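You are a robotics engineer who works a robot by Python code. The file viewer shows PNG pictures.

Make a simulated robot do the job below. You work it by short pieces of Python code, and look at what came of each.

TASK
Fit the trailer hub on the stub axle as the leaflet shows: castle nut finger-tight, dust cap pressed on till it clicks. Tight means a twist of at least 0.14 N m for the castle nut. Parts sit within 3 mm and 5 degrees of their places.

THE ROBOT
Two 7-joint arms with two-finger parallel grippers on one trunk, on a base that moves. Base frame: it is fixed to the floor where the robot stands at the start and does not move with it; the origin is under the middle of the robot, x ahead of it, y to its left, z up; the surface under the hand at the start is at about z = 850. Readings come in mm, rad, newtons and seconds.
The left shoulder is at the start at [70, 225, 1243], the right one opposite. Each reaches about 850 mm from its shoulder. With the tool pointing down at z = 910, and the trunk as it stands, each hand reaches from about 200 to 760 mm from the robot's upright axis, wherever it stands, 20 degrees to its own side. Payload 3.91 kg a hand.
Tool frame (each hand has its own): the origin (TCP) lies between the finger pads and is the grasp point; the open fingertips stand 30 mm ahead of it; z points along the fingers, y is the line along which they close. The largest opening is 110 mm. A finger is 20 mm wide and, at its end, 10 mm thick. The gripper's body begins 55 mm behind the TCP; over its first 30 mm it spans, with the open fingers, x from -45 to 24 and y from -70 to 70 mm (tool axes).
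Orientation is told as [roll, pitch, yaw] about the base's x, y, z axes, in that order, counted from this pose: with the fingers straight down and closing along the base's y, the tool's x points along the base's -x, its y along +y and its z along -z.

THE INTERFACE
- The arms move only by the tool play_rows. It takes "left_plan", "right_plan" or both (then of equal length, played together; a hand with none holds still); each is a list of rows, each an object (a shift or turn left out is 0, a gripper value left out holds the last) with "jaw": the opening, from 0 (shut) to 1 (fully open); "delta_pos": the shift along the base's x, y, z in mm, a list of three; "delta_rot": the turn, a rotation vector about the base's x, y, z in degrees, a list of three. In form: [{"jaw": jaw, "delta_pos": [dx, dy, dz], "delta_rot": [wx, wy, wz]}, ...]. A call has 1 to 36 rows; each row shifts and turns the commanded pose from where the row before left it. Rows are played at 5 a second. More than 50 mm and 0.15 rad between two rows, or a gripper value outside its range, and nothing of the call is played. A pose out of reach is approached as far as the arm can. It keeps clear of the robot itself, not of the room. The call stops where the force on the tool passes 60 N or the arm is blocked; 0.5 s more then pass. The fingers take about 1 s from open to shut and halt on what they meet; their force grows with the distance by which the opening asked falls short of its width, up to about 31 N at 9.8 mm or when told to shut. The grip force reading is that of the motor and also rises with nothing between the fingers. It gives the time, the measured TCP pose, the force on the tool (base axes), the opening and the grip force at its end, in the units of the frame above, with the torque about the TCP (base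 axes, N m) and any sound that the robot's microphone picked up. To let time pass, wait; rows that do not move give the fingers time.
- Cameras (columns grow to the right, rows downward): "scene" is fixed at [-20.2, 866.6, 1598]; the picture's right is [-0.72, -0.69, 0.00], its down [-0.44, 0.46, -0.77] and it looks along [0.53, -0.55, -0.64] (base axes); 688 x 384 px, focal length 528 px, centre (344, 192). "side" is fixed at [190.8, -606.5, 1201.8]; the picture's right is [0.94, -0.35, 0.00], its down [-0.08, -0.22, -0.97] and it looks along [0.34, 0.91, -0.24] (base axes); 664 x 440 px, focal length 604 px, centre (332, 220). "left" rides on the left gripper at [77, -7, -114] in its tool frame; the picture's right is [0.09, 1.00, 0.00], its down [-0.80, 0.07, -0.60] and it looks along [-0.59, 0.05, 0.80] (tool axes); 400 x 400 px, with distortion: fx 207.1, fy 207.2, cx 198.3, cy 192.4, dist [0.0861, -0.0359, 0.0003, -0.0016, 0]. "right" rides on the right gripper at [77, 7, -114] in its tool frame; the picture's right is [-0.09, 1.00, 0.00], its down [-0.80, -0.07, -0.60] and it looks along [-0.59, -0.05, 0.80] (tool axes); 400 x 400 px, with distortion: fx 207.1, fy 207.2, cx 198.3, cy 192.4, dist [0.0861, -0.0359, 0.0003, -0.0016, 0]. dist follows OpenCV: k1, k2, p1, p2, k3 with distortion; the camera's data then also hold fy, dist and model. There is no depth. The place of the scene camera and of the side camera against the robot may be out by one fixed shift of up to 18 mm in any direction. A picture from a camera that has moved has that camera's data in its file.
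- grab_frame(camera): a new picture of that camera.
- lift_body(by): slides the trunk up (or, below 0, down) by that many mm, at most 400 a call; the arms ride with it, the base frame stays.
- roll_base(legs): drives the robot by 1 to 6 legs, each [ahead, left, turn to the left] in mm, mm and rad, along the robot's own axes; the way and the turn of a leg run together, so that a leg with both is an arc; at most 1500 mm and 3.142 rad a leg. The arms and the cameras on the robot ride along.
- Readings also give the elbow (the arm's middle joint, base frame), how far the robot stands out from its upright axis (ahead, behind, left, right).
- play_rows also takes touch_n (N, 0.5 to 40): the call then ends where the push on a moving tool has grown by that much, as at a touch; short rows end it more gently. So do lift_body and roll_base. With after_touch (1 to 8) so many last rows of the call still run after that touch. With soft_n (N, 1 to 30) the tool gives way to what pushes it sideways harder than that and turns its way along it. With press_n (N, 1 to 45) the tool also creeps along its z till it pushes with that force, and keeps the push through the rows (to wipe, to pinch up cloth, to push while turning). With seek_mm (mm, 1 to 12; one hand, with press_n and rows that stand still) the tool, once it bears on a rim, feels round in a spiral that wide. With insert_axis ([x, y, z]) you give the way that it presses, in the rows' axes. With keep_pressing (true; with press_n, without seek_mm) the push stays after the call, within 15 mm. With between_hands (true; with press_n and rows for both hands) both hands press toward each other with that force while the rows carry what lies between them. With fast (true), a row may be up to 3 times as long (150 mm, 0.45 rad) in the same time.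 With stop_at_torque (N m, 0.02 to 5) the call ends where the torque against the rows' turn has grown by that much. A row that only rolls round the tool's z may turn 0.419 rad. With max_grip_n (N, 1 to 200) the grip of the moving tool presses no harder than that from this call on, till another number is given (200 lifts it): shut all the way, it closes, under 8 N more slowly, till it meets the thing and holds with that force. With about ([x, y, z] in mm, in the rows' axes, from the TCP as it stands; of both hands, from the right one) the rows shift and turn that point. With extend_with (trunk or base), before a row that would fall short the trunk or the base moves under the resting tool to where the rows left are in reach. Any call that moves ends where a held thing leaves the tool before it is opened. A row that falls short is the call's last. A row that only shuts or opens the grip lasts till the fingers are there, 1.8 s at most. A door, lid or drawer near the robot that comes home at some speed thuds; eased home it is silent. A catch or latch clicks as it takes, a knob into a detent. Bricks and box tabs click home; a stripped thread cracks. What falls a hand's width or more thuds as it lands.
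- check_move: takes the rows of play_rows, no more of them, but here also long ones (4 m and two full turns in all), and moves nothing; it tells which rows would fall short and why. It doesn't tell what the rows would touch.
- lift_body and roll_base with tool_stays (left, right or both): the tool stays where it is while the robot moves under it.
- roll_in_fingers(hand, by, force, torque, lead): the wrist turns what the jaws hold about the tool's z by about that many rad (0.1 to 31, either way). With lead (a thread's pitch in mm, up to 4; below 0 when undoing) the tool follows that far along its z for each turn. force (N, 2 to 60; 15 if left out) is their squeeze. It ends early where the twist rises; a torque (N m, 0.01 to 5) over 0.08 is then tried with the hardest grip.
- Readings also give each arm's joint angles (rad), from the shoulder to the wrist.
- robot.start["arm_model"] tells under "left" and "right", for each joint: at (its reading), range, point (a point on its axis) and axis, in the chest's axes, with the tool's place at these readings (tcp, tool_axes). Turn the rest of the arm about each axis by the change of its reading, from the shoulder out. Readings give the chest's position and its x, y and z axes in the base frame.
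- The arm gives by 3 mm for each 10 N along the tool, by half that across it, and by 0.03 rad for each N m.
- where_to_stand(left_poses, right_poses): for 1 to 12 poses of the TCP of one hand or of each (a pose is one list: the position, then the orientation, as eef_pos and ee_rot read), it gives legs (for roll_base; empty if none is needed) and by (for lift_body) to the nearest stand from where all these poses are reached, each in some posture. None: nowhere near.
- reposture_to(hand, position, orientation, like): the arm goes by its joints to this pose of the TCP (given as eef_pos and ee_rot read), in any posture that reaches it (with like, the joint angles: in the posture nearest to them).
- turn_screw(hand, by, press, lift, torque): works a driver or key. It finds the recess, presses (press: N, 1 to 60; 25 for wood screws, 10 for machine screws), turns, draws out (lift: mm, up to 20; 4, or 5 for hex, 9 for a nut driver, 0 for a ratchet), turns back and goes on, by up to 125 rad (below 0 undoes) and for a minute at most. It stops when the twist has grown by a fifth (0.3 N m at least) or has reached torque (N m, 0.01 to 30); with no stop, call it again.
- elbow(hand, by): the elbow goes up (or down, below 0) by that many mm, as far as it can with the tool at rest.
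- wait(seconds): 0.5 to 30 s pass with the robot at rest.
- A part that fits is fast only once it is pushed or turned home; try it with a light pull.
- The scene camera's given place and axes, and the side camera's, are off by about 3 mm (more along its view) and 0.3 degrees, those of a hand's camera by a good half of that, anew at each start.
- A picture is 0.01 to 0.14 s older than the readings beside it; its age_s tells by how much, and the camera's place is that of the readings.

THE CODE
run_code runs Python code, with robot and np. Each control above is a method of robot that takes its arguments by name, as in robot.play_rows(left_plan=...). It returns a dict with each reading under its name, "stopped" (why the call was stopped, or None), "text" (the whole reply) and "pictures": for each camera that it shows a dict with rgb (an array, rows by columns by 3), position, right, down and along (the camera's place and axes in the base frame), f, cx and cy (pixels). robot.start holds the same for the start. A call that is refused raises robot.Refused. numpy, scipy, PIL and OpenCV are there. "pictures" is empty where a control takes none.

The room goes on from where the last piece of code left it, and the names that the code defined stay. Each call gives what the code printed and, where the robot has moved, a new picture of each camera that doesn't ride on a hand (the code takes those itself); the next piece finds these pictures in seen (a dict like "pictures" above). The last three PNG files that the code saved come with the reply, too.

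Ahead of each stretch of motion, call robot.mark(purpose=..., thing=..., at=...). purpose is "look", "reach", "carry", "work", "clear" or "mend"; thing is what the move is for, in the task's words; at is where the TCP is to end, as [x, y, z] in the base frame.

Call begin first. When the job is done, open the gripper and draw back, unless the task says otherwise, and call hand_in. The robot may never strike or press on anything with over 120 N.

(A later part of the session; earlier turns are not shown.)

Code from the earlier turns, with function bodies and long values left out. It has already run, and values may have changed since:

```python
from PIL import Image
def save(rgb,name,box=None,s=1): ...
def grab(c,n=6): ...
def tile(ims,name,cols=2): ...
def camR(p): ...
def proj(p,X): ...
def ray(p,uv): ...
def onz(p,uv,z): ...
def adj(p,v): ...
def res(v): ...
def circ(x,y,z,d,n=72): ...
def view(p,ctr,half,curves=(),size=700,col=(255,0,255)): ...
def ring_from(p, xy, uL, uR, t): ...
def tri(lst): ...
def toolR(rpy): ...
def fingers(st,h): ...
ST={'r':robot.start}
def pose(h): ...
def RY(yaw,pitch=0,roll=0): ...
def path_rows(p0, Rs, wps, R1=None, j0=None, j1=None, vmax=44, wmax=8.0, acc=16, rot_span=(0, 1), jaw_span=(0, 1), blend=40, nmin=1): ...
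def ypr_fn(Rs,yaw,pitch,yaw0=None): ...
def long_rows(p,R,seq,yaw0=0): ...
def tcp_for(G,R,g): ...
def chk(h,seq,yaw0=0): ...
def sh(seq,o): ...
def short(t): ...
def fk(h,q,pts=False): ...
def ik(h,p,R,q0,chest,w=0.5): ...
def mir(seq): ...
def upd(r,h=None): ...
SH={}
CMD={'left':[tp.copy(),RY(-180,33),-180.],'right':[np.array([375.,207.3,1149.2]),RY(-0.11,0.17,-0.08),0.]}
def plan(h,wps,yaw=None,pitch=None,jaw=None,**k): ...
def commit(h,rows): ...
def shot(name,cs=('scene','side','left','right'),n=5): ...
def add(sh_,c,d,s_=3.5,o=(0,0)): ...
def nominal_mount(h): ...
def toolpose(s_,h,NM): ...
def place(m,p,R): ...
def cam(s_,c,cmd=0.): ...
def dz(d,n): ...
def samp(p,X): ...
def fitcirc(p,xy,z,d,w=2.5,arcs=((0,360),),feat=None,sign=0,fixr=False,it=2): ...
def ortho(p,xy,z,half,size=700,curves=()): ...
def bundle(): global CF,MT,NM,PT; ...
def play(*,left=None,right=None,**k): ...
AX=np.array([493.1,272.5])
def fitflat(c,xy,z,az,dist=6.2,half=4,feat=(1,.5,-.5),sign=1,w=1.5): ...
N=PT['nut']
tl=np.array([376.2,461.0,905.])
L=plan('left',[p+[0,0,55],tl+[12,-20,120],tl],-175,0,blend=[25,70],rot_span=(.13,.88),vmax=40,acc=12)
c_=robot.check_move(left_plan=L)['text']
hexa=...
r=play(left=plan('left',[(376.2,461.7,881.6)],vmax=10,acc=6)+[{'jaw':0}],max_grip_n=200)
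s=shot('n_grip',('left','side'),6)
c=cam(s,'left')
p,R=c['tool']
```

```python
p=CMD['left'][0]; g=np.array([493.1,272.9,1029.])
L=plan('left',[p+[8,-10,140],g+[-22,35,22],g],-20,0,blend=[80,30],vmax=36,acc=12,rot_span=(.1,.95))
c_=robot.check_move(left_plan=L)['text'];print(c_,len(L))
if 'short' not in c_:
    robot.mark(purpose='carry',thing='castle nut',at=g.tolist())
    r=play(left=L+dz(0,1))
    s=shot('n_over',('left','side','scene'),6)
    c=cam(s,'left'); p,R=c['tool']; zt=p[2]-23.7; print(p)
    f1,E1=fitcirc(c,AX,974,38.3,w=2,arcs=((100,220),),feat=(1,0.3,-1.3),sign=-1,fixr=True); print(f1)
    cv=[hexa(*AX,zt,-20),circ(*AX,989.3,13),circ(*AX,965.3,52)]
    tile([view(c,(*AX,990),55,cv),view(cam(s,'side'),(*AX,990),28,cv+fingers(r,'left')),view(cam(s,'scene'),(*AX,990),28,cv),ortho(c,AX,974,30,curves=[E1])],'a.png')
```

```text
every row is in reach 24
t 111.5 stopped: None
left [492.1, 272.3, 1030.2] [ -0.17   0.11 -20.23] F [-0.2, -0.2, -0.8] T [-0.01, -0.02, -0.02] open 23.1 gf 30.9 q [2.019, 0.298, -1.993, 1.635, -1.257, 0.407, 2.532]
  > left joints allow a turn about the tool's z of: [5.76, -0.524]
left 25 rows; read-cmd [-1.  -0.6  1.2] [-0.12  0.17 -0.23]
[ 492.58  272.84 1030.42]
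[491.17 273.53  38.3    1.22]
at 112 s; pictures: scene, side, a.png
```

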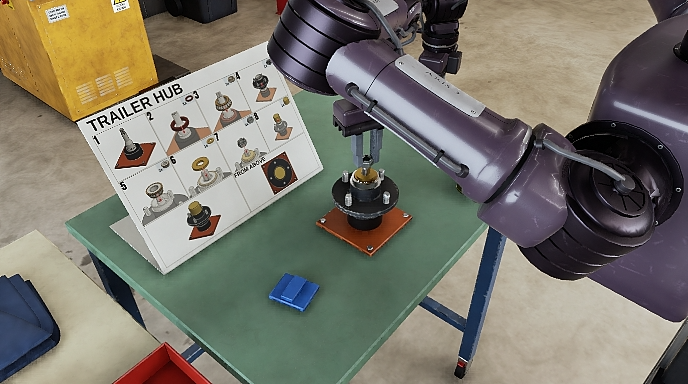

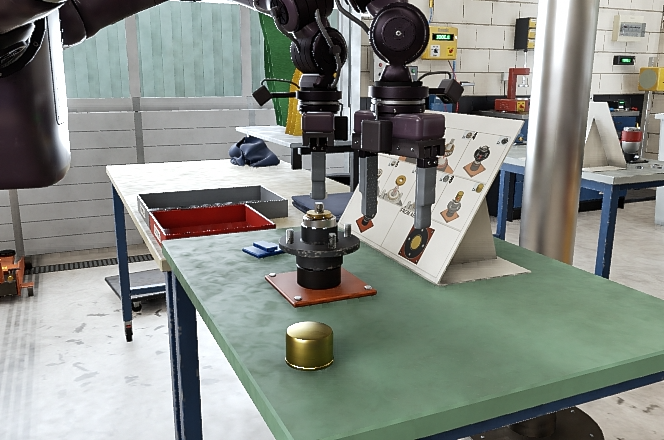

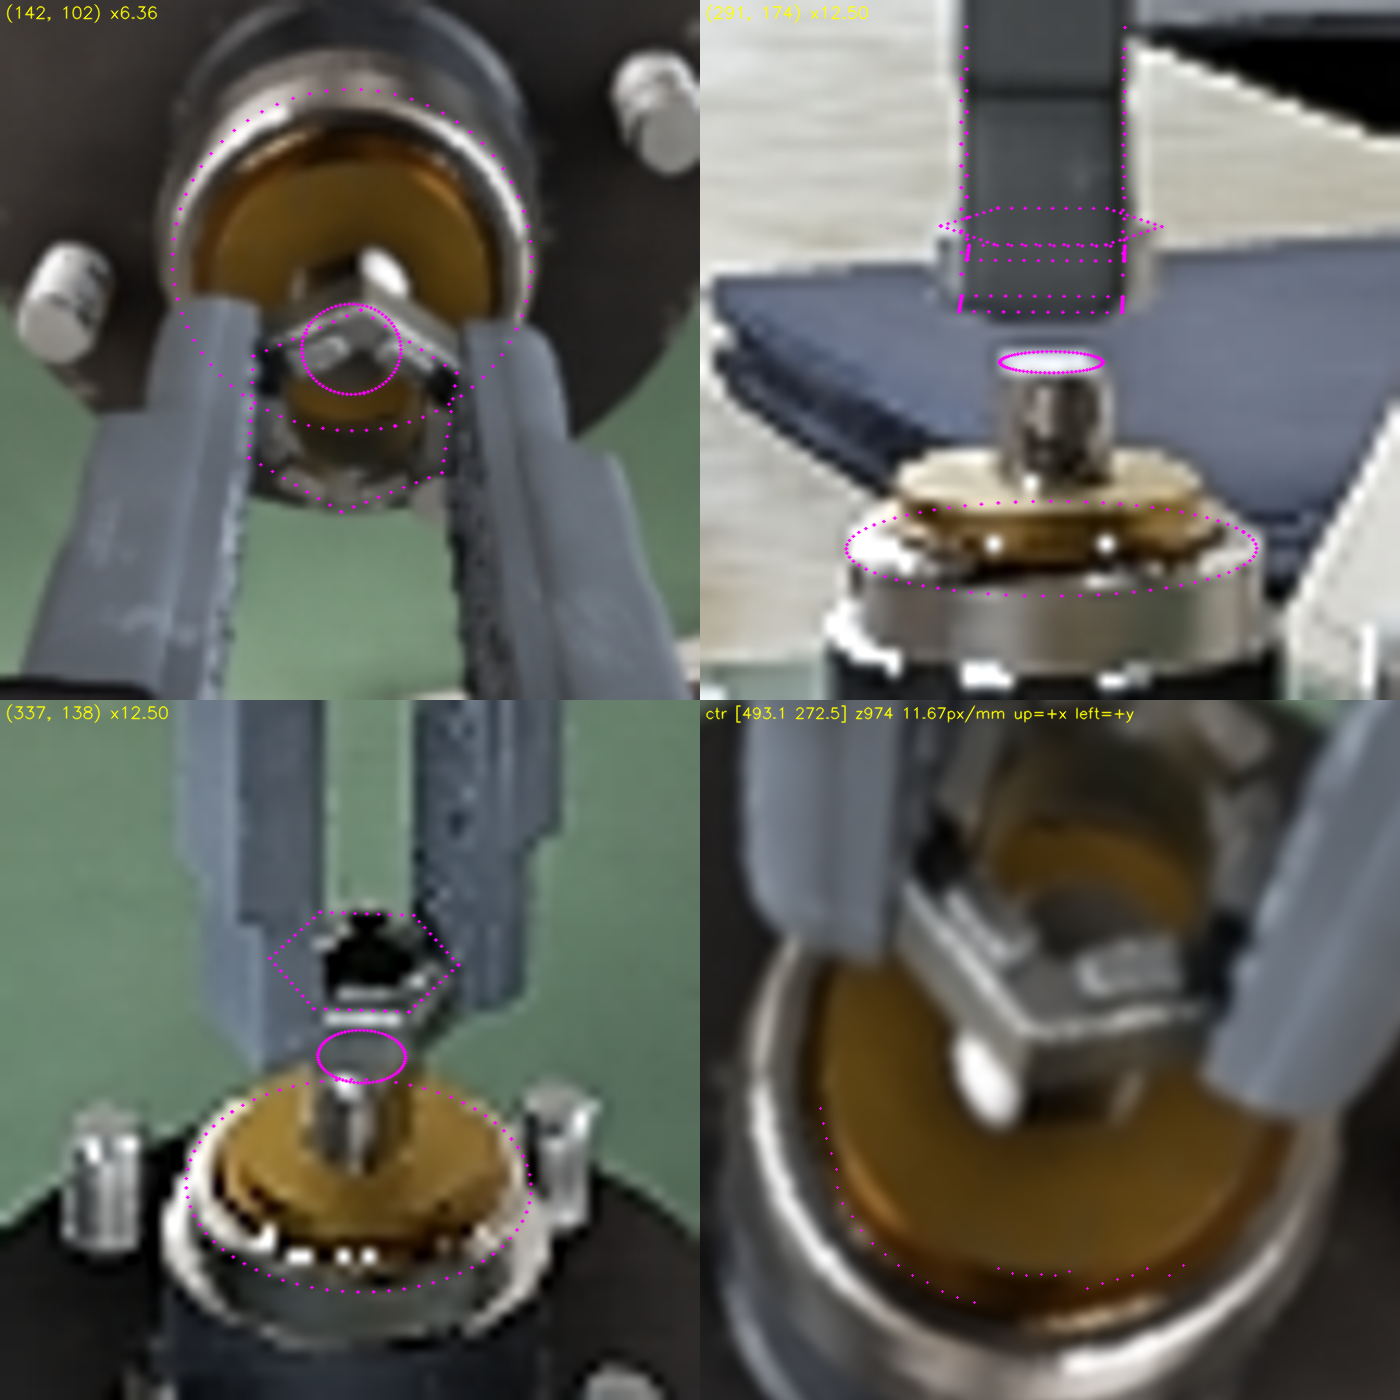

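```python
robot.mark(purpose='carry',thing='castle nut',at=[493.2,272.6,1018])
r=play(left=[{'delta_pos':[0.5,-0.4,-3]}]+dz(-1.5,14),touch_n=4,soft_n=1.5)
s=shot('n_on',('left','side','scene'),6)
c=cam(s,'left'); p,R=c['tool']; zt=p[2]-23.7; print(p); CMD['left'][0]=p.copy()
def nutviews(s):
    c=cam(s,'left'); p,R=c['tool']
    tile([view(c,(*AX,985),45),view(cam(s,'side'),(*AX,985),28),view(cam(s,'scene'),(*AX,985),28),ortho(c,AX,989.3,22,curves=[circ(*AX,989,13)])],'a.png')
nutviews(s)
```

```text
t 114.2 stopped: stopped in row 11 (left hand): the force on the tool changed by as much as was asked; the commanded pose now lies on the row's line, as far along as the tool got
left [492.7, 272.5, 1015.3] [ -0.17   0.11 -20.23] F [-1.7, -1.6, -1.1] T [0.02, 0.01, 0.0] open 23.1 gf 31.2 q [1.988, 0.293, -2.0, 1.63, -1.243, 0.38, 2.534]
  > left joints allow a turn about the tool's z of: [5.76, -0.524]
  > stopped in row 11 (left hand): the force on the tool changed by as much as was asked; the commanded pose now lies on the row's line, as far along as the tool got
left 15 rows; read-cmd [-0.9  0.  10.3] [-0.12  0.17 -0.23]
[ 492.85  272.53 1015.66]
at 114 s; pictures: scene, side, a.png
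```

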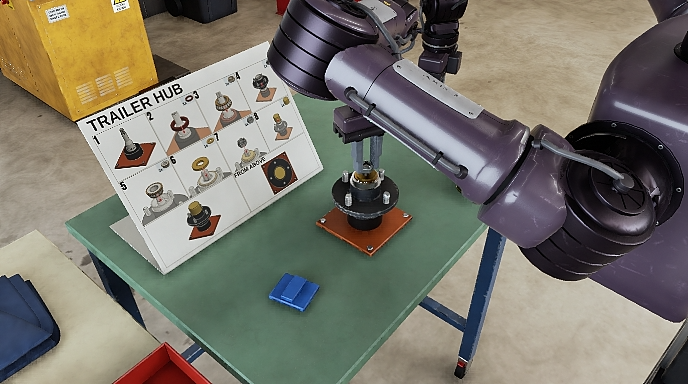

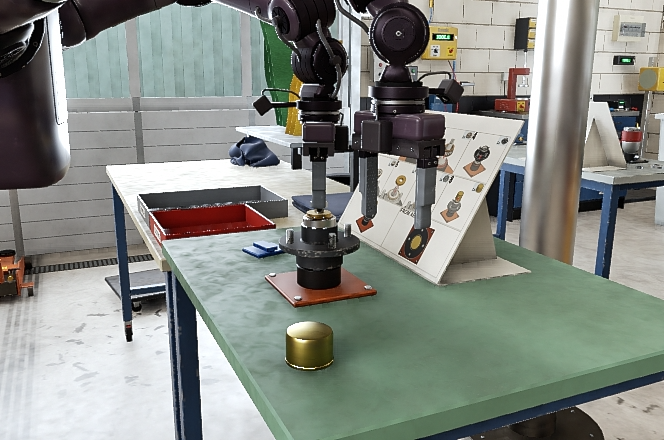

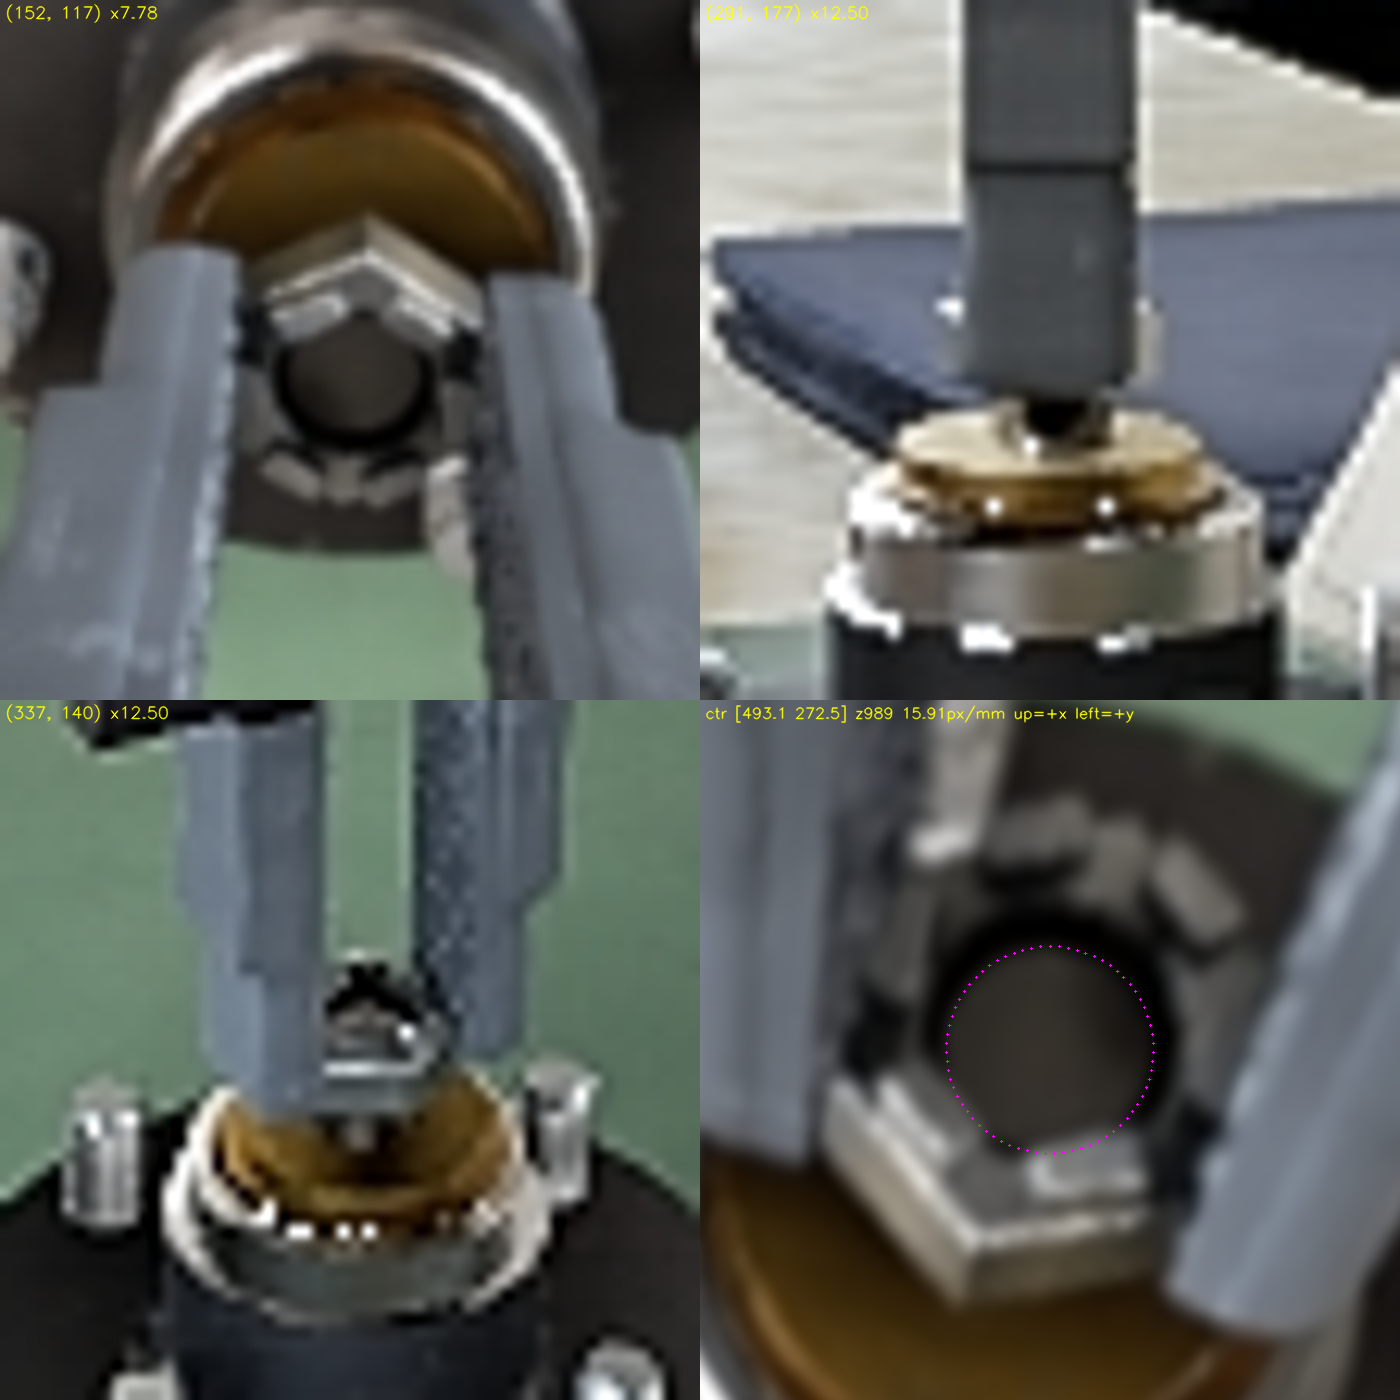

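```python
rows=[{'delta_rot':[0,0,-23.0]} for i in range(14)]
c_=robot.check_move(left_plan=rows)['text'];print(c_)
if 'short' not in c_:
    robot.mark(purpose='work',thing='castle nut',at=[493,272.5,1007])
    r=play(left=rows,press_n=4,stop_at_torque=0.2)
    s=shot('n_1',('left','side','scene'),4); print(cam(s,'left')['tool'][0]); nutviews(s)
```

```text
every row is in reach
t 117.9 stopped: None
left [492.9, 272.1, 1014.8] [-0.17  0.06 17.48] F [-1.4, -1.6, 4.1] T [-0.05, -0.01, 0.04] open 23.1 gf 30.7 q [2.391, -0.005, -2.574, 1.747, -0.475, 0.661, -2.705]
  > left joints allow a turn about the tool's z of: [0.175, -6.109]
left 14 rows; read-cmd [ 0.05 -0.43 -0.86] [-0.18  0.   -0.52]
[ 493.47  272.53 1014.85]
at 118 s; pictures: scene, side, a.png
```

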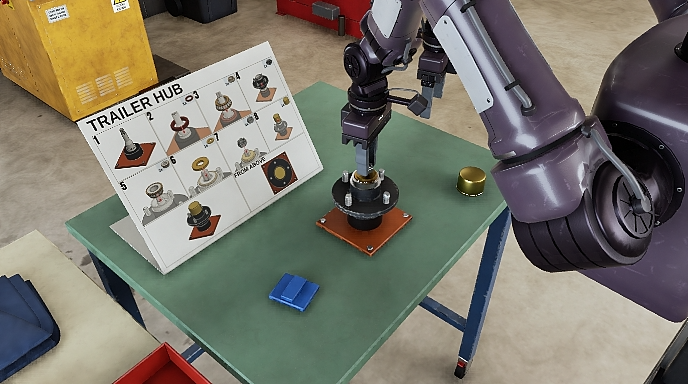

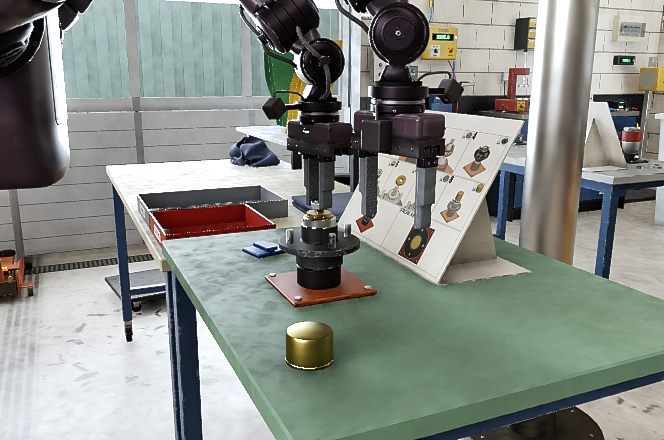

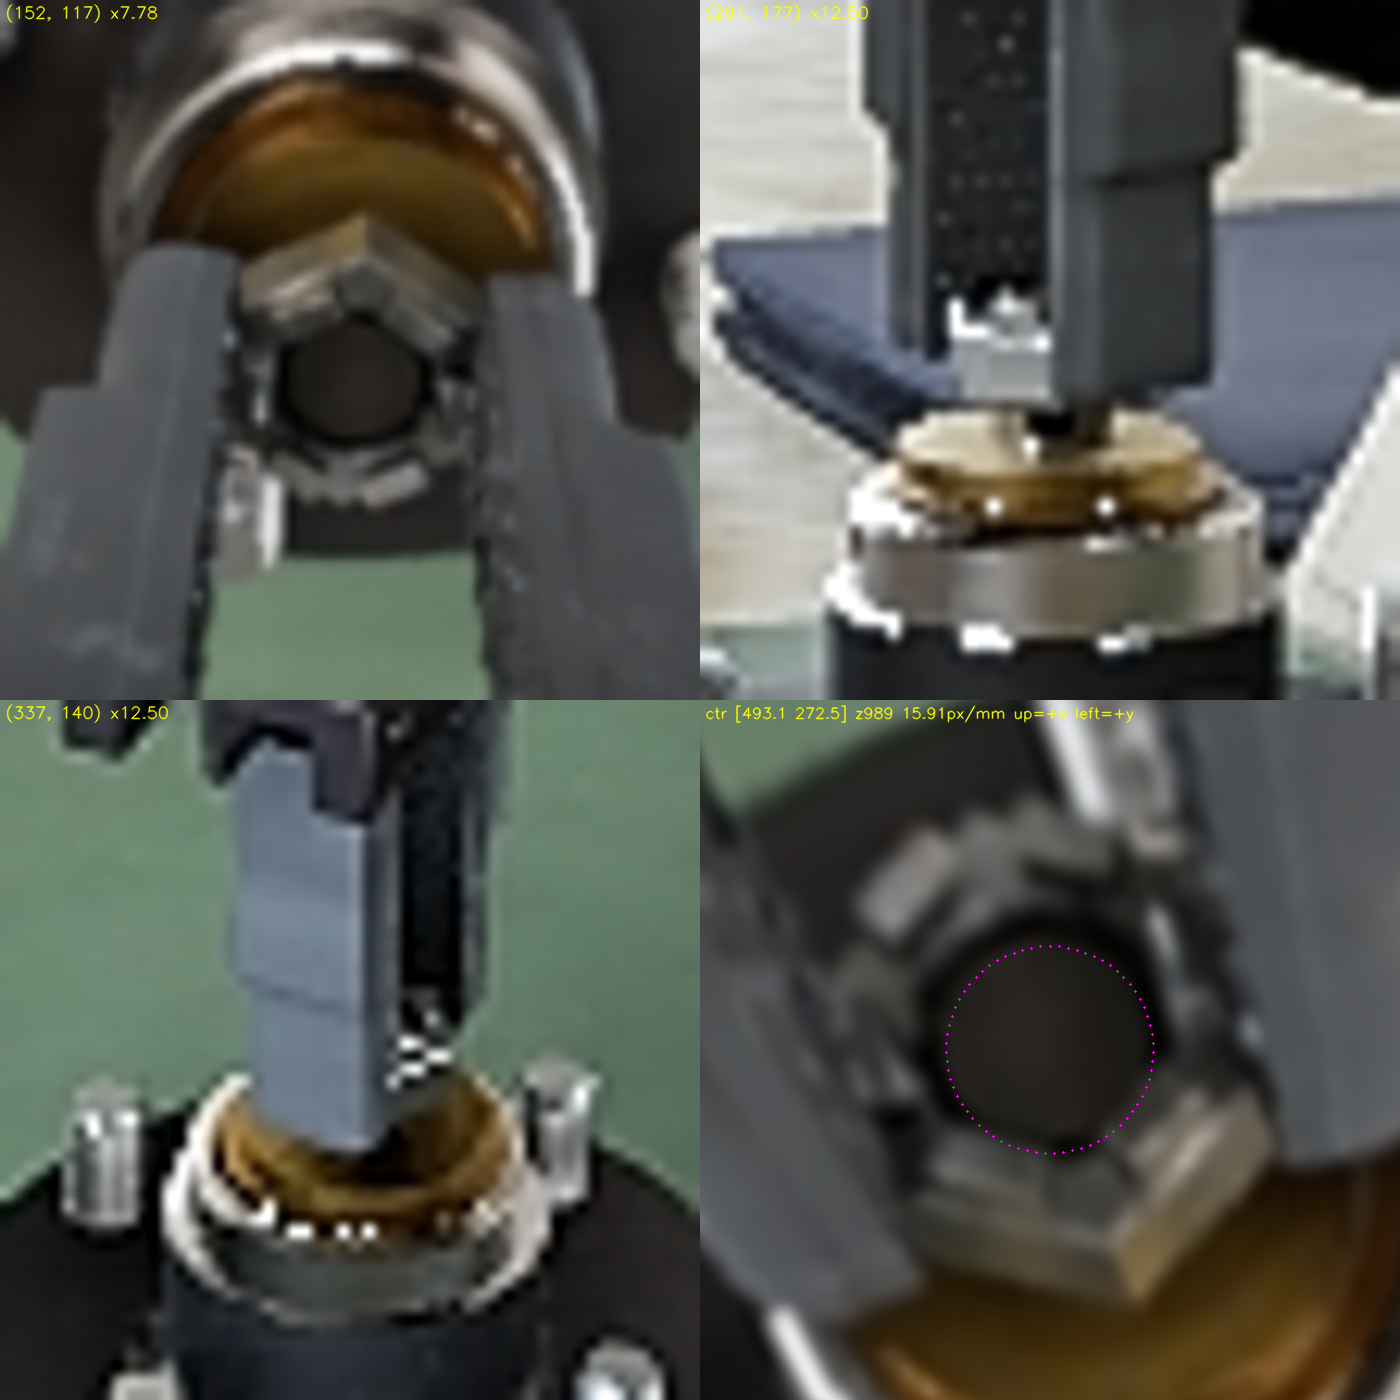

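```python
def est(h='left'):
    s_={'st':ST['r'],h:robot.grab_frame(camera=h)['pictures'][h]}; return toolpose(s_,h,NM)[0]
LOG=[(322,1014.85)]
def back(deg=300):
    z0=est()[2]; f=ST['r']['left_force'][2]
    n=int(np.ceil(deg/23.5))
    r=play(left=[{'jaw':36/110,'delta_pos':[0,0,float(np.clip(f*.3,0,1.5))]},{}]+[{'delta_rot':[0,0,deg/n]} for i in range(n)]+[{'jaw':0}])
    z1=est()[2]; print('   z before/after regrip',z0,z1); return r
def fwd(deg=300,rate=23.5,tq=0.2):
    n=int(np.ceil(deg/rate))
    r=play(left=[{'delta_rot':[0,0,-deg/n]} for i in range(n)],press_n=4,stop_at_torque=tq)
    p=est(); LOG.append((LOG[-1][0]+deg,p[2])); print('   pos',p); return r
robot.mark(purpose='work',thing='castle nut',at=[493,272.5,1007])
r=back(300)
s=shot('n_1b',('left','side','scene'),3); nutviews(s); Image.open('a.png').save('b.png')
if not r['stopped'] and 22<r['left_opening']<24.5:
    r=fwd(282)
    if not r['stopped']:
        r=back(300)
        if not r['stopped'] and 22<r['left_opening']<24.5: r=fwd(300)
s=shot('n_3',('left','side','scene'),4); nutviews(s); print(LOG)
```

```text
t 122.2 stopped: None
left [492.7, 272.5, 1014.4] [ -0.23   0.17 -42.17] F [-2.6, -0.6, -0.4] T [-0.04, 0.03, 0.0] open 23.1 gf 31.1 q [1.988, 0.291, -2.005, 1.628, -1.239, 0.38, 2.15]
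  > left joints allow a turn about the tool's z of: [5.411, -0.873]
left 16 rows; read-cmd [-0.15 -0.03 -2.49] [-0.05  0.28 -0.17]
   z before/after regrip 1014.8467144225433 1014.3627661461815
t 125.4 stopped: None
left [491.5, 272.0, 1013.0] [-0.11  0.11 35.81] F [-1.9, -2.2, 3.4] T [-0.05, 0.09, 0.0] open 23.1 gf 30.7 q [2.386, -0.005, -2.574, 1.745, -0.476, 0.658, -2.386]
  > left joints allow a turn about the tool's z of: [0.524, -5.76]
left 12 rows; read-cmd [-1.35 -0.53 -3.89] [-0.16  0.03 -0.19]
   pos [ 492.23  272.36 1012.75]
t 130.0 stopped: None
left [493.0, 271.1, 1012.1] [ -0.11   0.23 -24.24] F [-0.1, 0.8, -0.5] T [0.02, 0.03, 0.02] open 23.1 gf 30.5 q [1.983, 0.288, -2.007, 1.627, -1.237, 0.377, 2.463]
  > left joints allow a turn about the tool's z of: [5.76, -0.524]
left 16 rows; read-cmd [ 0.15 -1.43 -5.81] [-0.01  0.26 -0.24]
   z before/after regrip 1012.7522452440091 1011.8571619400319
t 133.5 stopped: None
left [491.8, 271.7, 1011.0] [-0.06 -0.11 35.52] F [-0.2, 0.4, 4.7] T [-0.06, 0.01, 0.0] open 23.1 gf 31.3 q [2.382, -0.012, -2.576, 1.744, -0.478, 0.654, -2.389]
  > left joints allow a turn about the tool's z of: [0.524, -5.76]
left 13 rows; read-cmd [-1.05 -0.83 -6.91] [ 0.02 -0.13 -0.48]
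   pos [ 492.84  271.92 1010.71]
[(322, 1014.85), (604, np.float64(1012.7522452440091)), (904, np.float64(1010.7130004246169))]
at 133 s; pictures: scene, side, b.png, a.png
```

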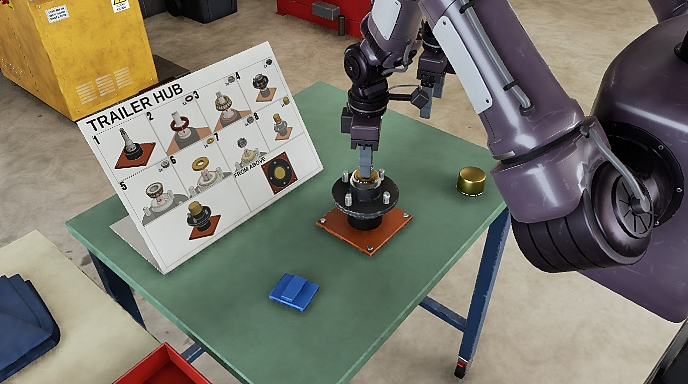

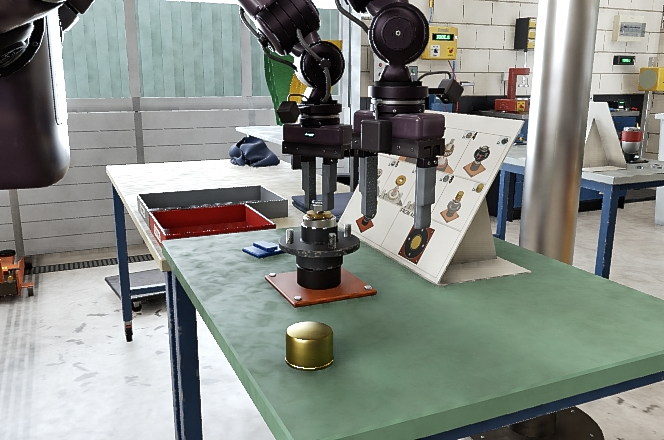

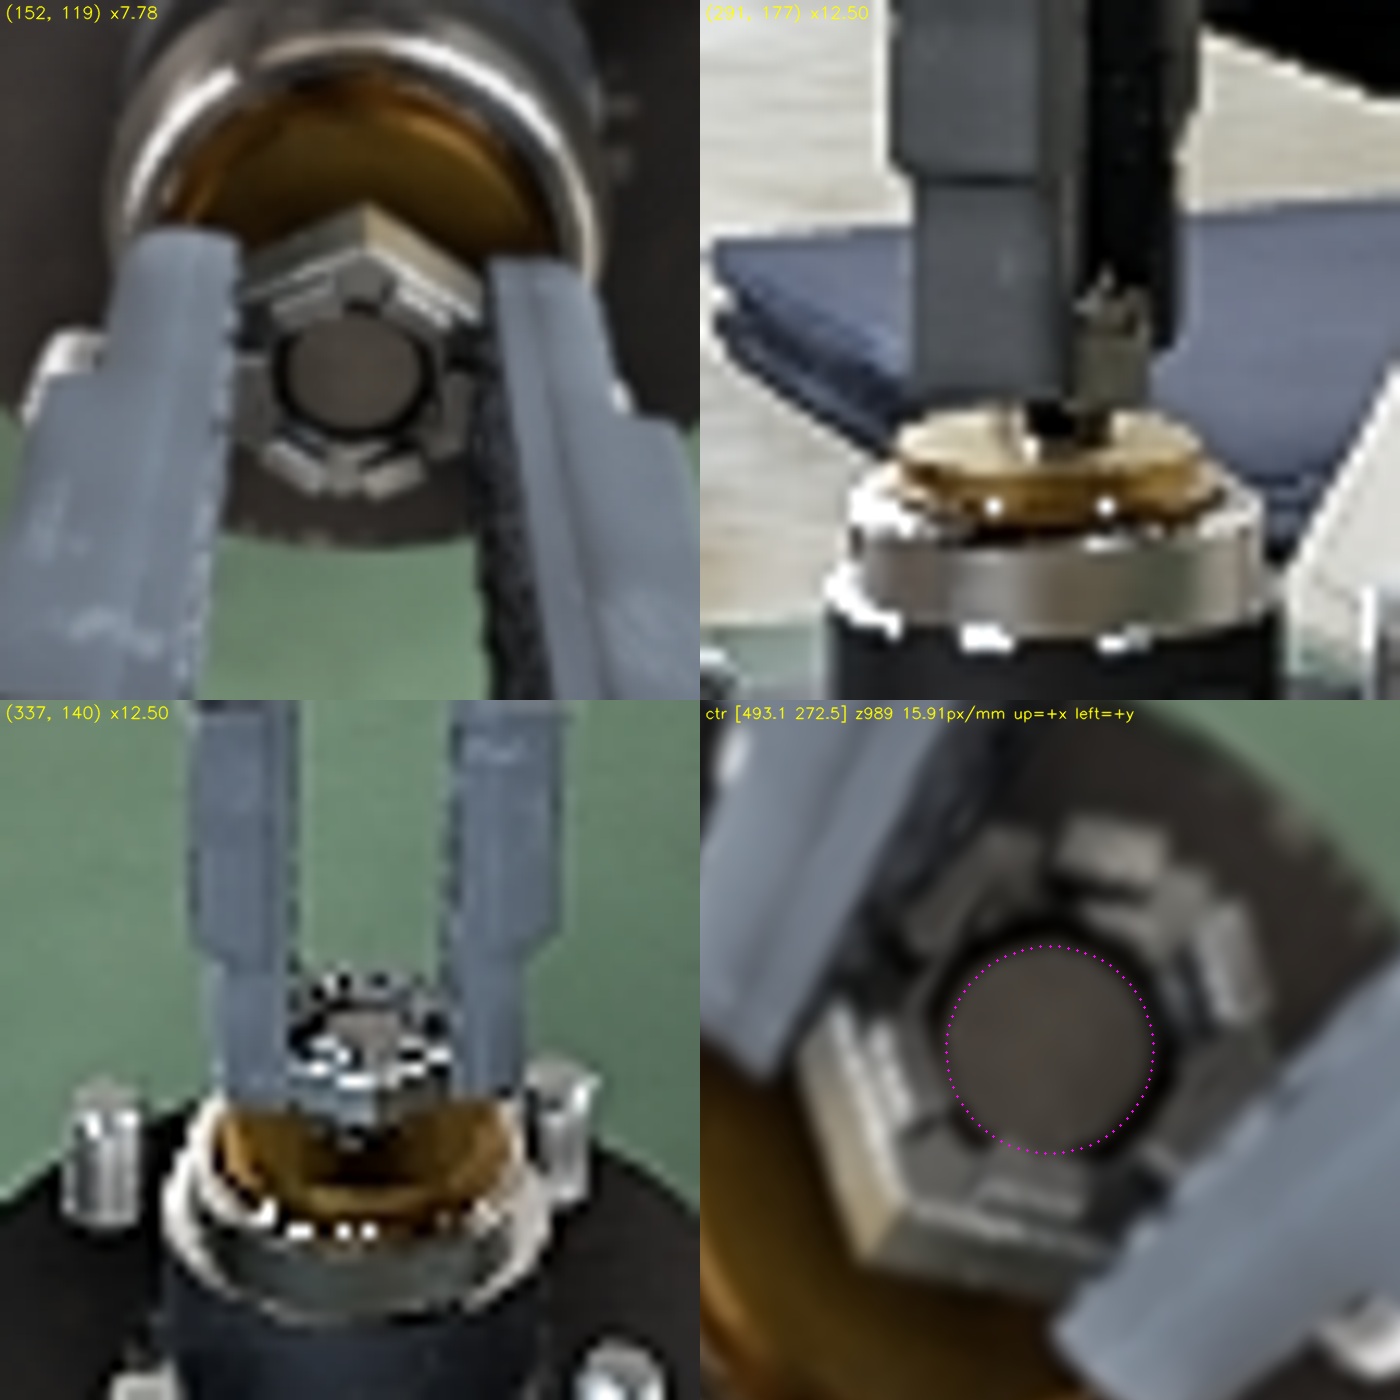

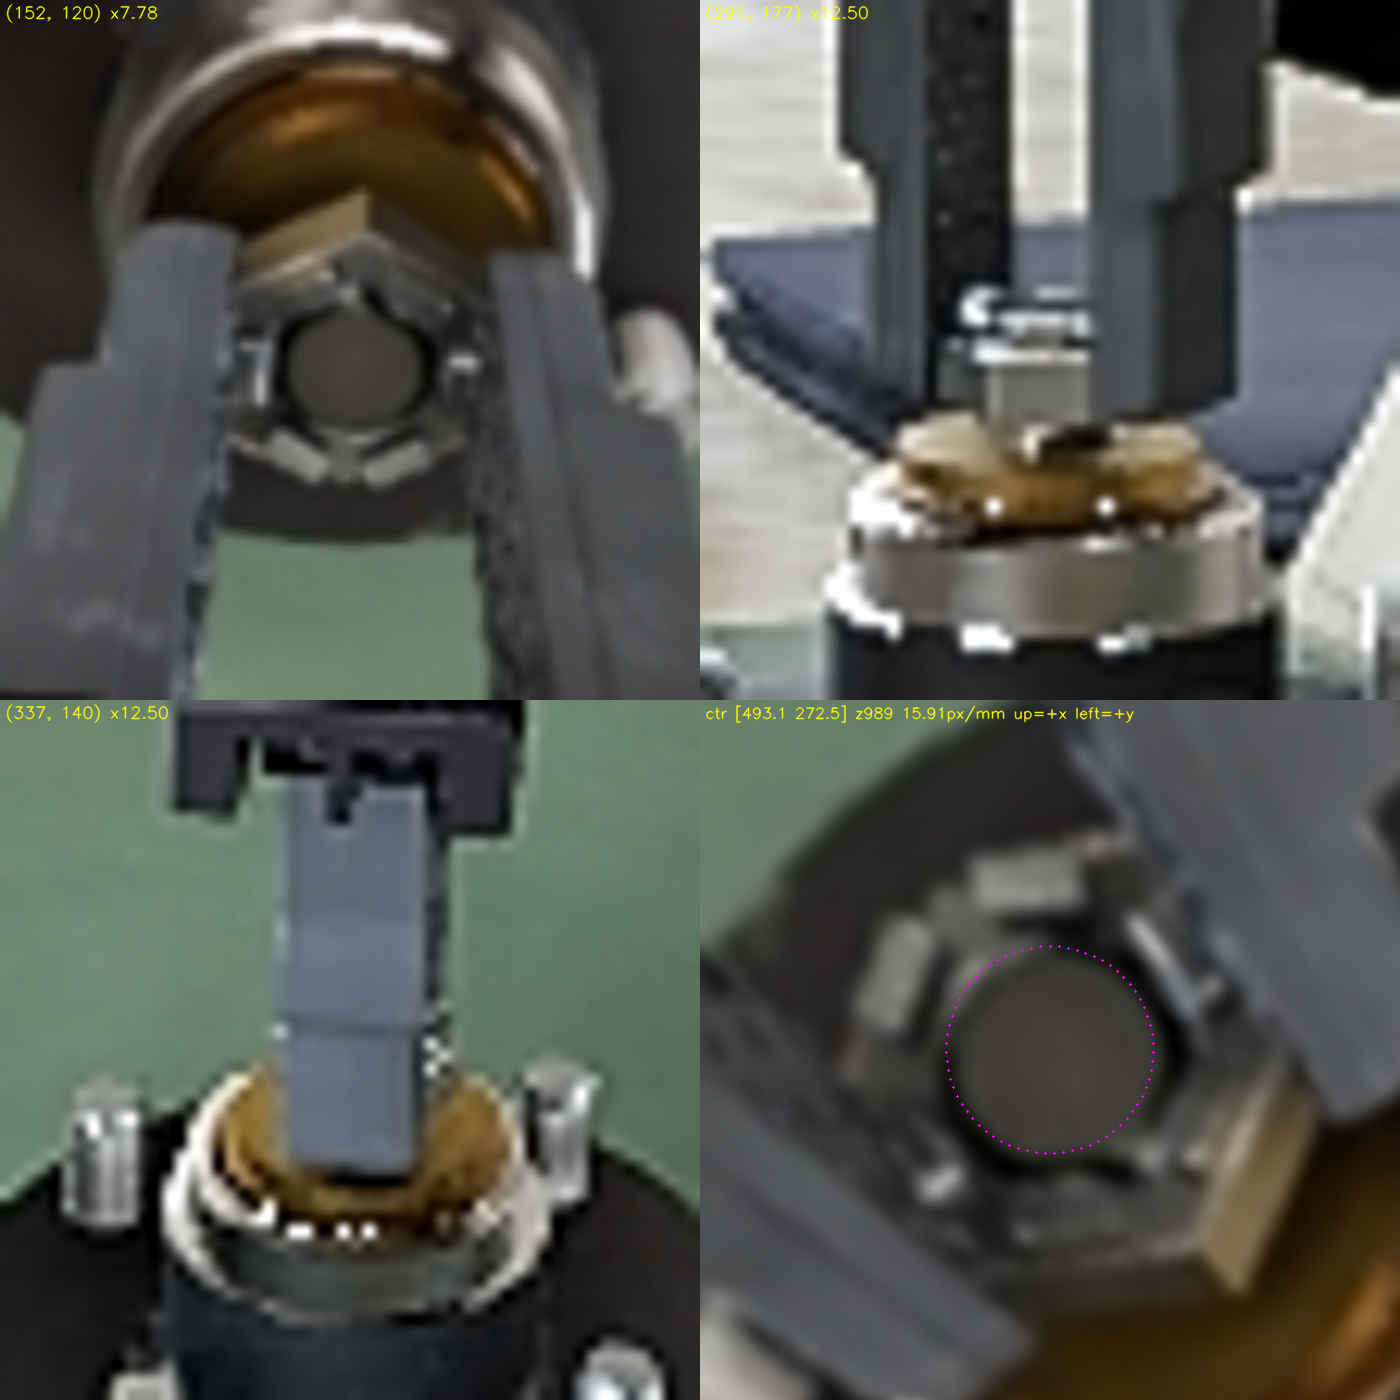

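```python
def back(deg=300,up=1.8):
    z0=est()[2]; n=int(np.ceil(deg/23.5))
    r=play(left=[{'jaw':36/110,'delta_pos':[0,0,1.2]},{'delta_pos':[0,0,up-1.2]}]+[{'delta_rot':[0,0,deg/n]} for i in range(n)]+[{'jaw':0}])
    z1=est()[2]; print('   z before/after regrip',z0,z1); return r
for up in (2.8,1.8):
    r=back(300,up)
    if r['stopped'] or not 22<r['left_opening']<24.5: break
    r=fwd(300)
    if r['stopped']: break
s=shot('n_5',('left','side','scene'),4); nutviews(s); print(LOG)
```

```text
t 137.5 stopped: None
left [492.6, 272.0, 1014.3] [  0.     0.23 -24.35] F [0.5, -0.7, 0.7] T [0.0, -0.03, 0.02] open 23.5 gf 30.8 q [1.955, 0.3, -1.965, 1.621, -1.278, 0.351, 2.449]
  > left joints allow a turn about the tool's z of: [5.76, -0.524]
left 16 rows; read-cmd [-0.25 -0.53 -6.41] [ 0.09  0.21 -0.35]
   z before/after regrip 1010.7130004246169 1013.450779075165
t 140.9 stopped: None
left [491.6, 271.7, 1011.4] [-0.11  0.   35.52] F [-1.1, -1.2, 2.9] T [-0.02, -0.03, 0.02] open 23.2 gf 31.3 q [2.384, -0.009, -2.574, 1.745, -0.476, 0.656, -2.388]
  > left joints allow a turn about the tool's z of: [0.524, -5.76]
left 13 rows; read-cmd [-1.25 -0.83 -9.31] [-0.09 -0.07 -0.48]
   pos [ 491.98  272.33 1010.89]
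t 145.0 stopped: None
left [491.9, 271.8, 1011.4] [ -0.29  -0.17 -24.18] F [-1.3, -1.9, 0.2] T [-0.07, 0.06, -0.01] open 23.2 gf 30.9 q [1.95, 0.311, -1.962, 1.628, -1.271, 0.34, 2.452]
  > left joints allow a turn about the tool's z of: [5.76, -0.524]
left 16 rows; read-cmd [ -0.95  -0.73 -11.11] [-0.33 -0.04 -0.18]
   z before/after regrip 1010.8914375143225 1011.1699615951455
t 148.4 stopped: None
left [492.2, 271.4, 1009.4] [-0.17 -0.11 35.35] F [-0.8, -2.6, 3.8] T [-0.02, -0.05, -0.02] open 23.2 gf 30.8 q [2.379, -0.005, -2.574, 1.745, -0.48, 0.649, -2.395]
  > left joints allow a turn about the tool's z of: [0.524, -5.76]
left 13 rows; read-cmd [ -0.65  -1.13 -13.11] [-0.07 -0.19 -0.65]
   pos [ 492.6   272.03 1009.59]
[(322, 1014.85), (604, np.float64(1012.7522452440091)), (904, np.float64(1010.7130004246169)), (1204, np.float64(1010.8914375143225)), (1504, np.float64(1009.5885280912997))]
at 148 s; pictures: scene, side, a.png
```

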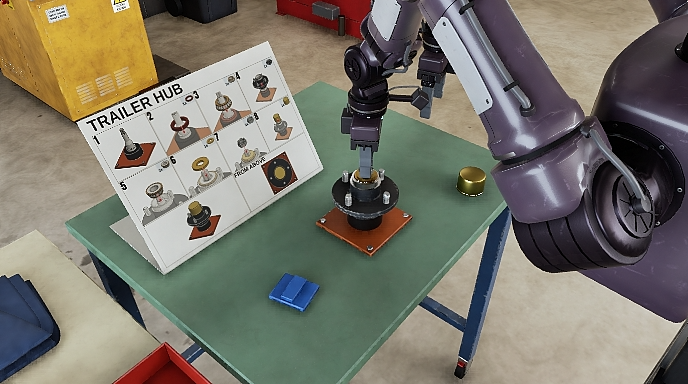

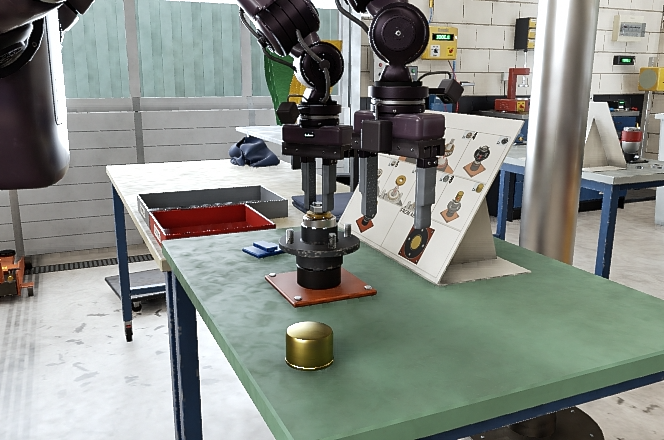

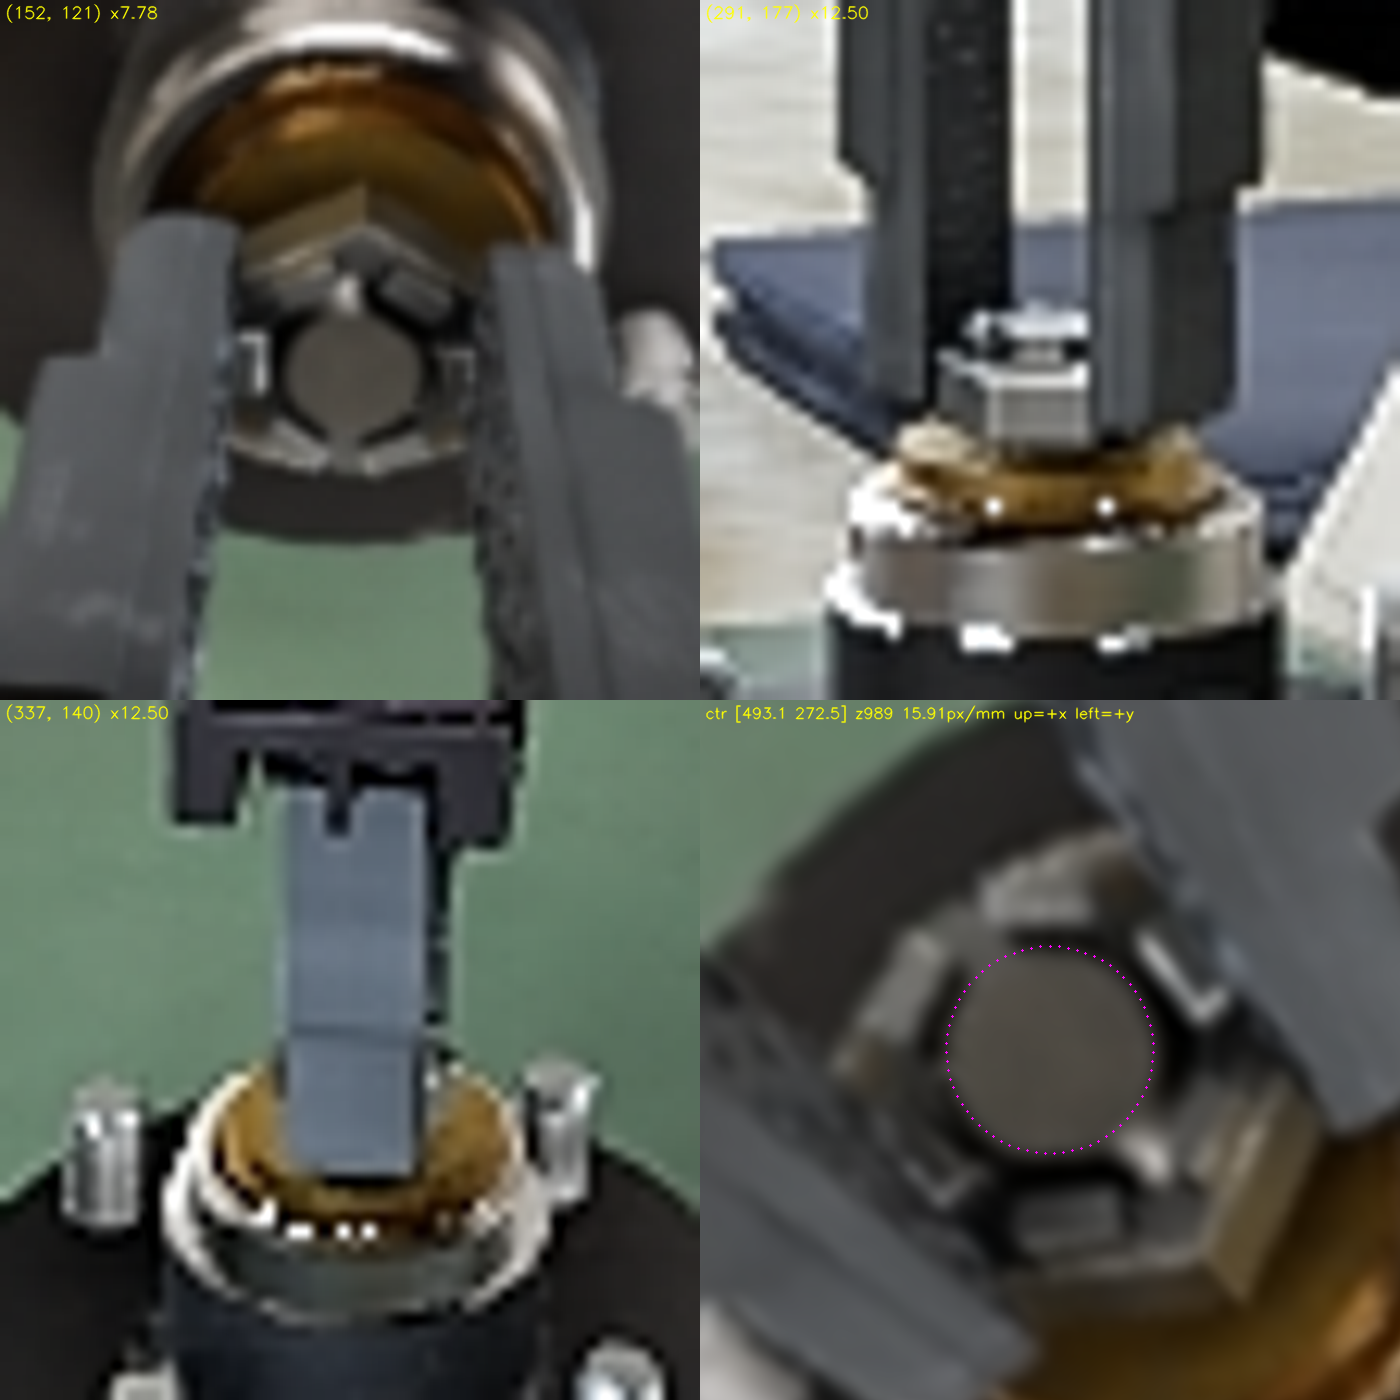

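```python
for rate in (13,9):
    r=back(300,1.9)
    if r['stopped'] or not 22<r['left_opening']<24.5: break
    r=fwd(300,rate,0.12)
    if r['stopped']: break
s=shot('n_7',('left','side','scene'),4); nutviews(s); print(LOG)
```

```text
t 152.7 stopped: None
left [492.2, 273.1, 1010.1] [ -0.34   0.06 -23.95] F [0.4, -1.2, -0.6] T [-0.03, 0.04, 0.0] open 23.2 gf 31.1 q [1.946, 0.304, -1.96, 1.621, -1.278, 0.342, 2.452]
  > left joints allow a turn about the tool's z of: [5.76, -0.524]
left 16 rows; read-cmd [ -0.65   0.57 -14.31] [-0.29  0.19  0.05]
   z before/after regrip 1009.5885280912997 1010.2476169391198
t 158.0 stopped: stopped in row 24 (left hand): the torque grew by the amount asked; the commanded pose is now the measured one
left [492.2, 271.9, 1008.8] [-0.06  0.11 52.2 ] F [-1.8, -1.0, 2.7] T [0.0, -0.03, -0.21] open 23.2 gf 31.2 q [2.354, 0.021, -2.536, 1.738, -0.543, 0.639, -2.133]
  > left joints allow a turn about the tool's z of: [0.873, -5.585]
  > stopped in row 24 (left hand): the torque grew by the amount asked; the commanded pose is now the measured one
left 24 rows; read-cmd [ -0.65  -0.63 -15.61] [-0.12  0.04 16.2 ]
   pos [ 492.94  271.85 1009.58]
[(322, 1014.85), (604, np.float64(1012.7522452440091)), (904, np.float64(1010.7130004246169)), (1204, np.float64(1010.8914375143225)), (1504, np.float64(1009.5885280912997)), (1804, np.float64(1009.583492816157))]
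at 158 s; pictures: scene, side, a.png
```

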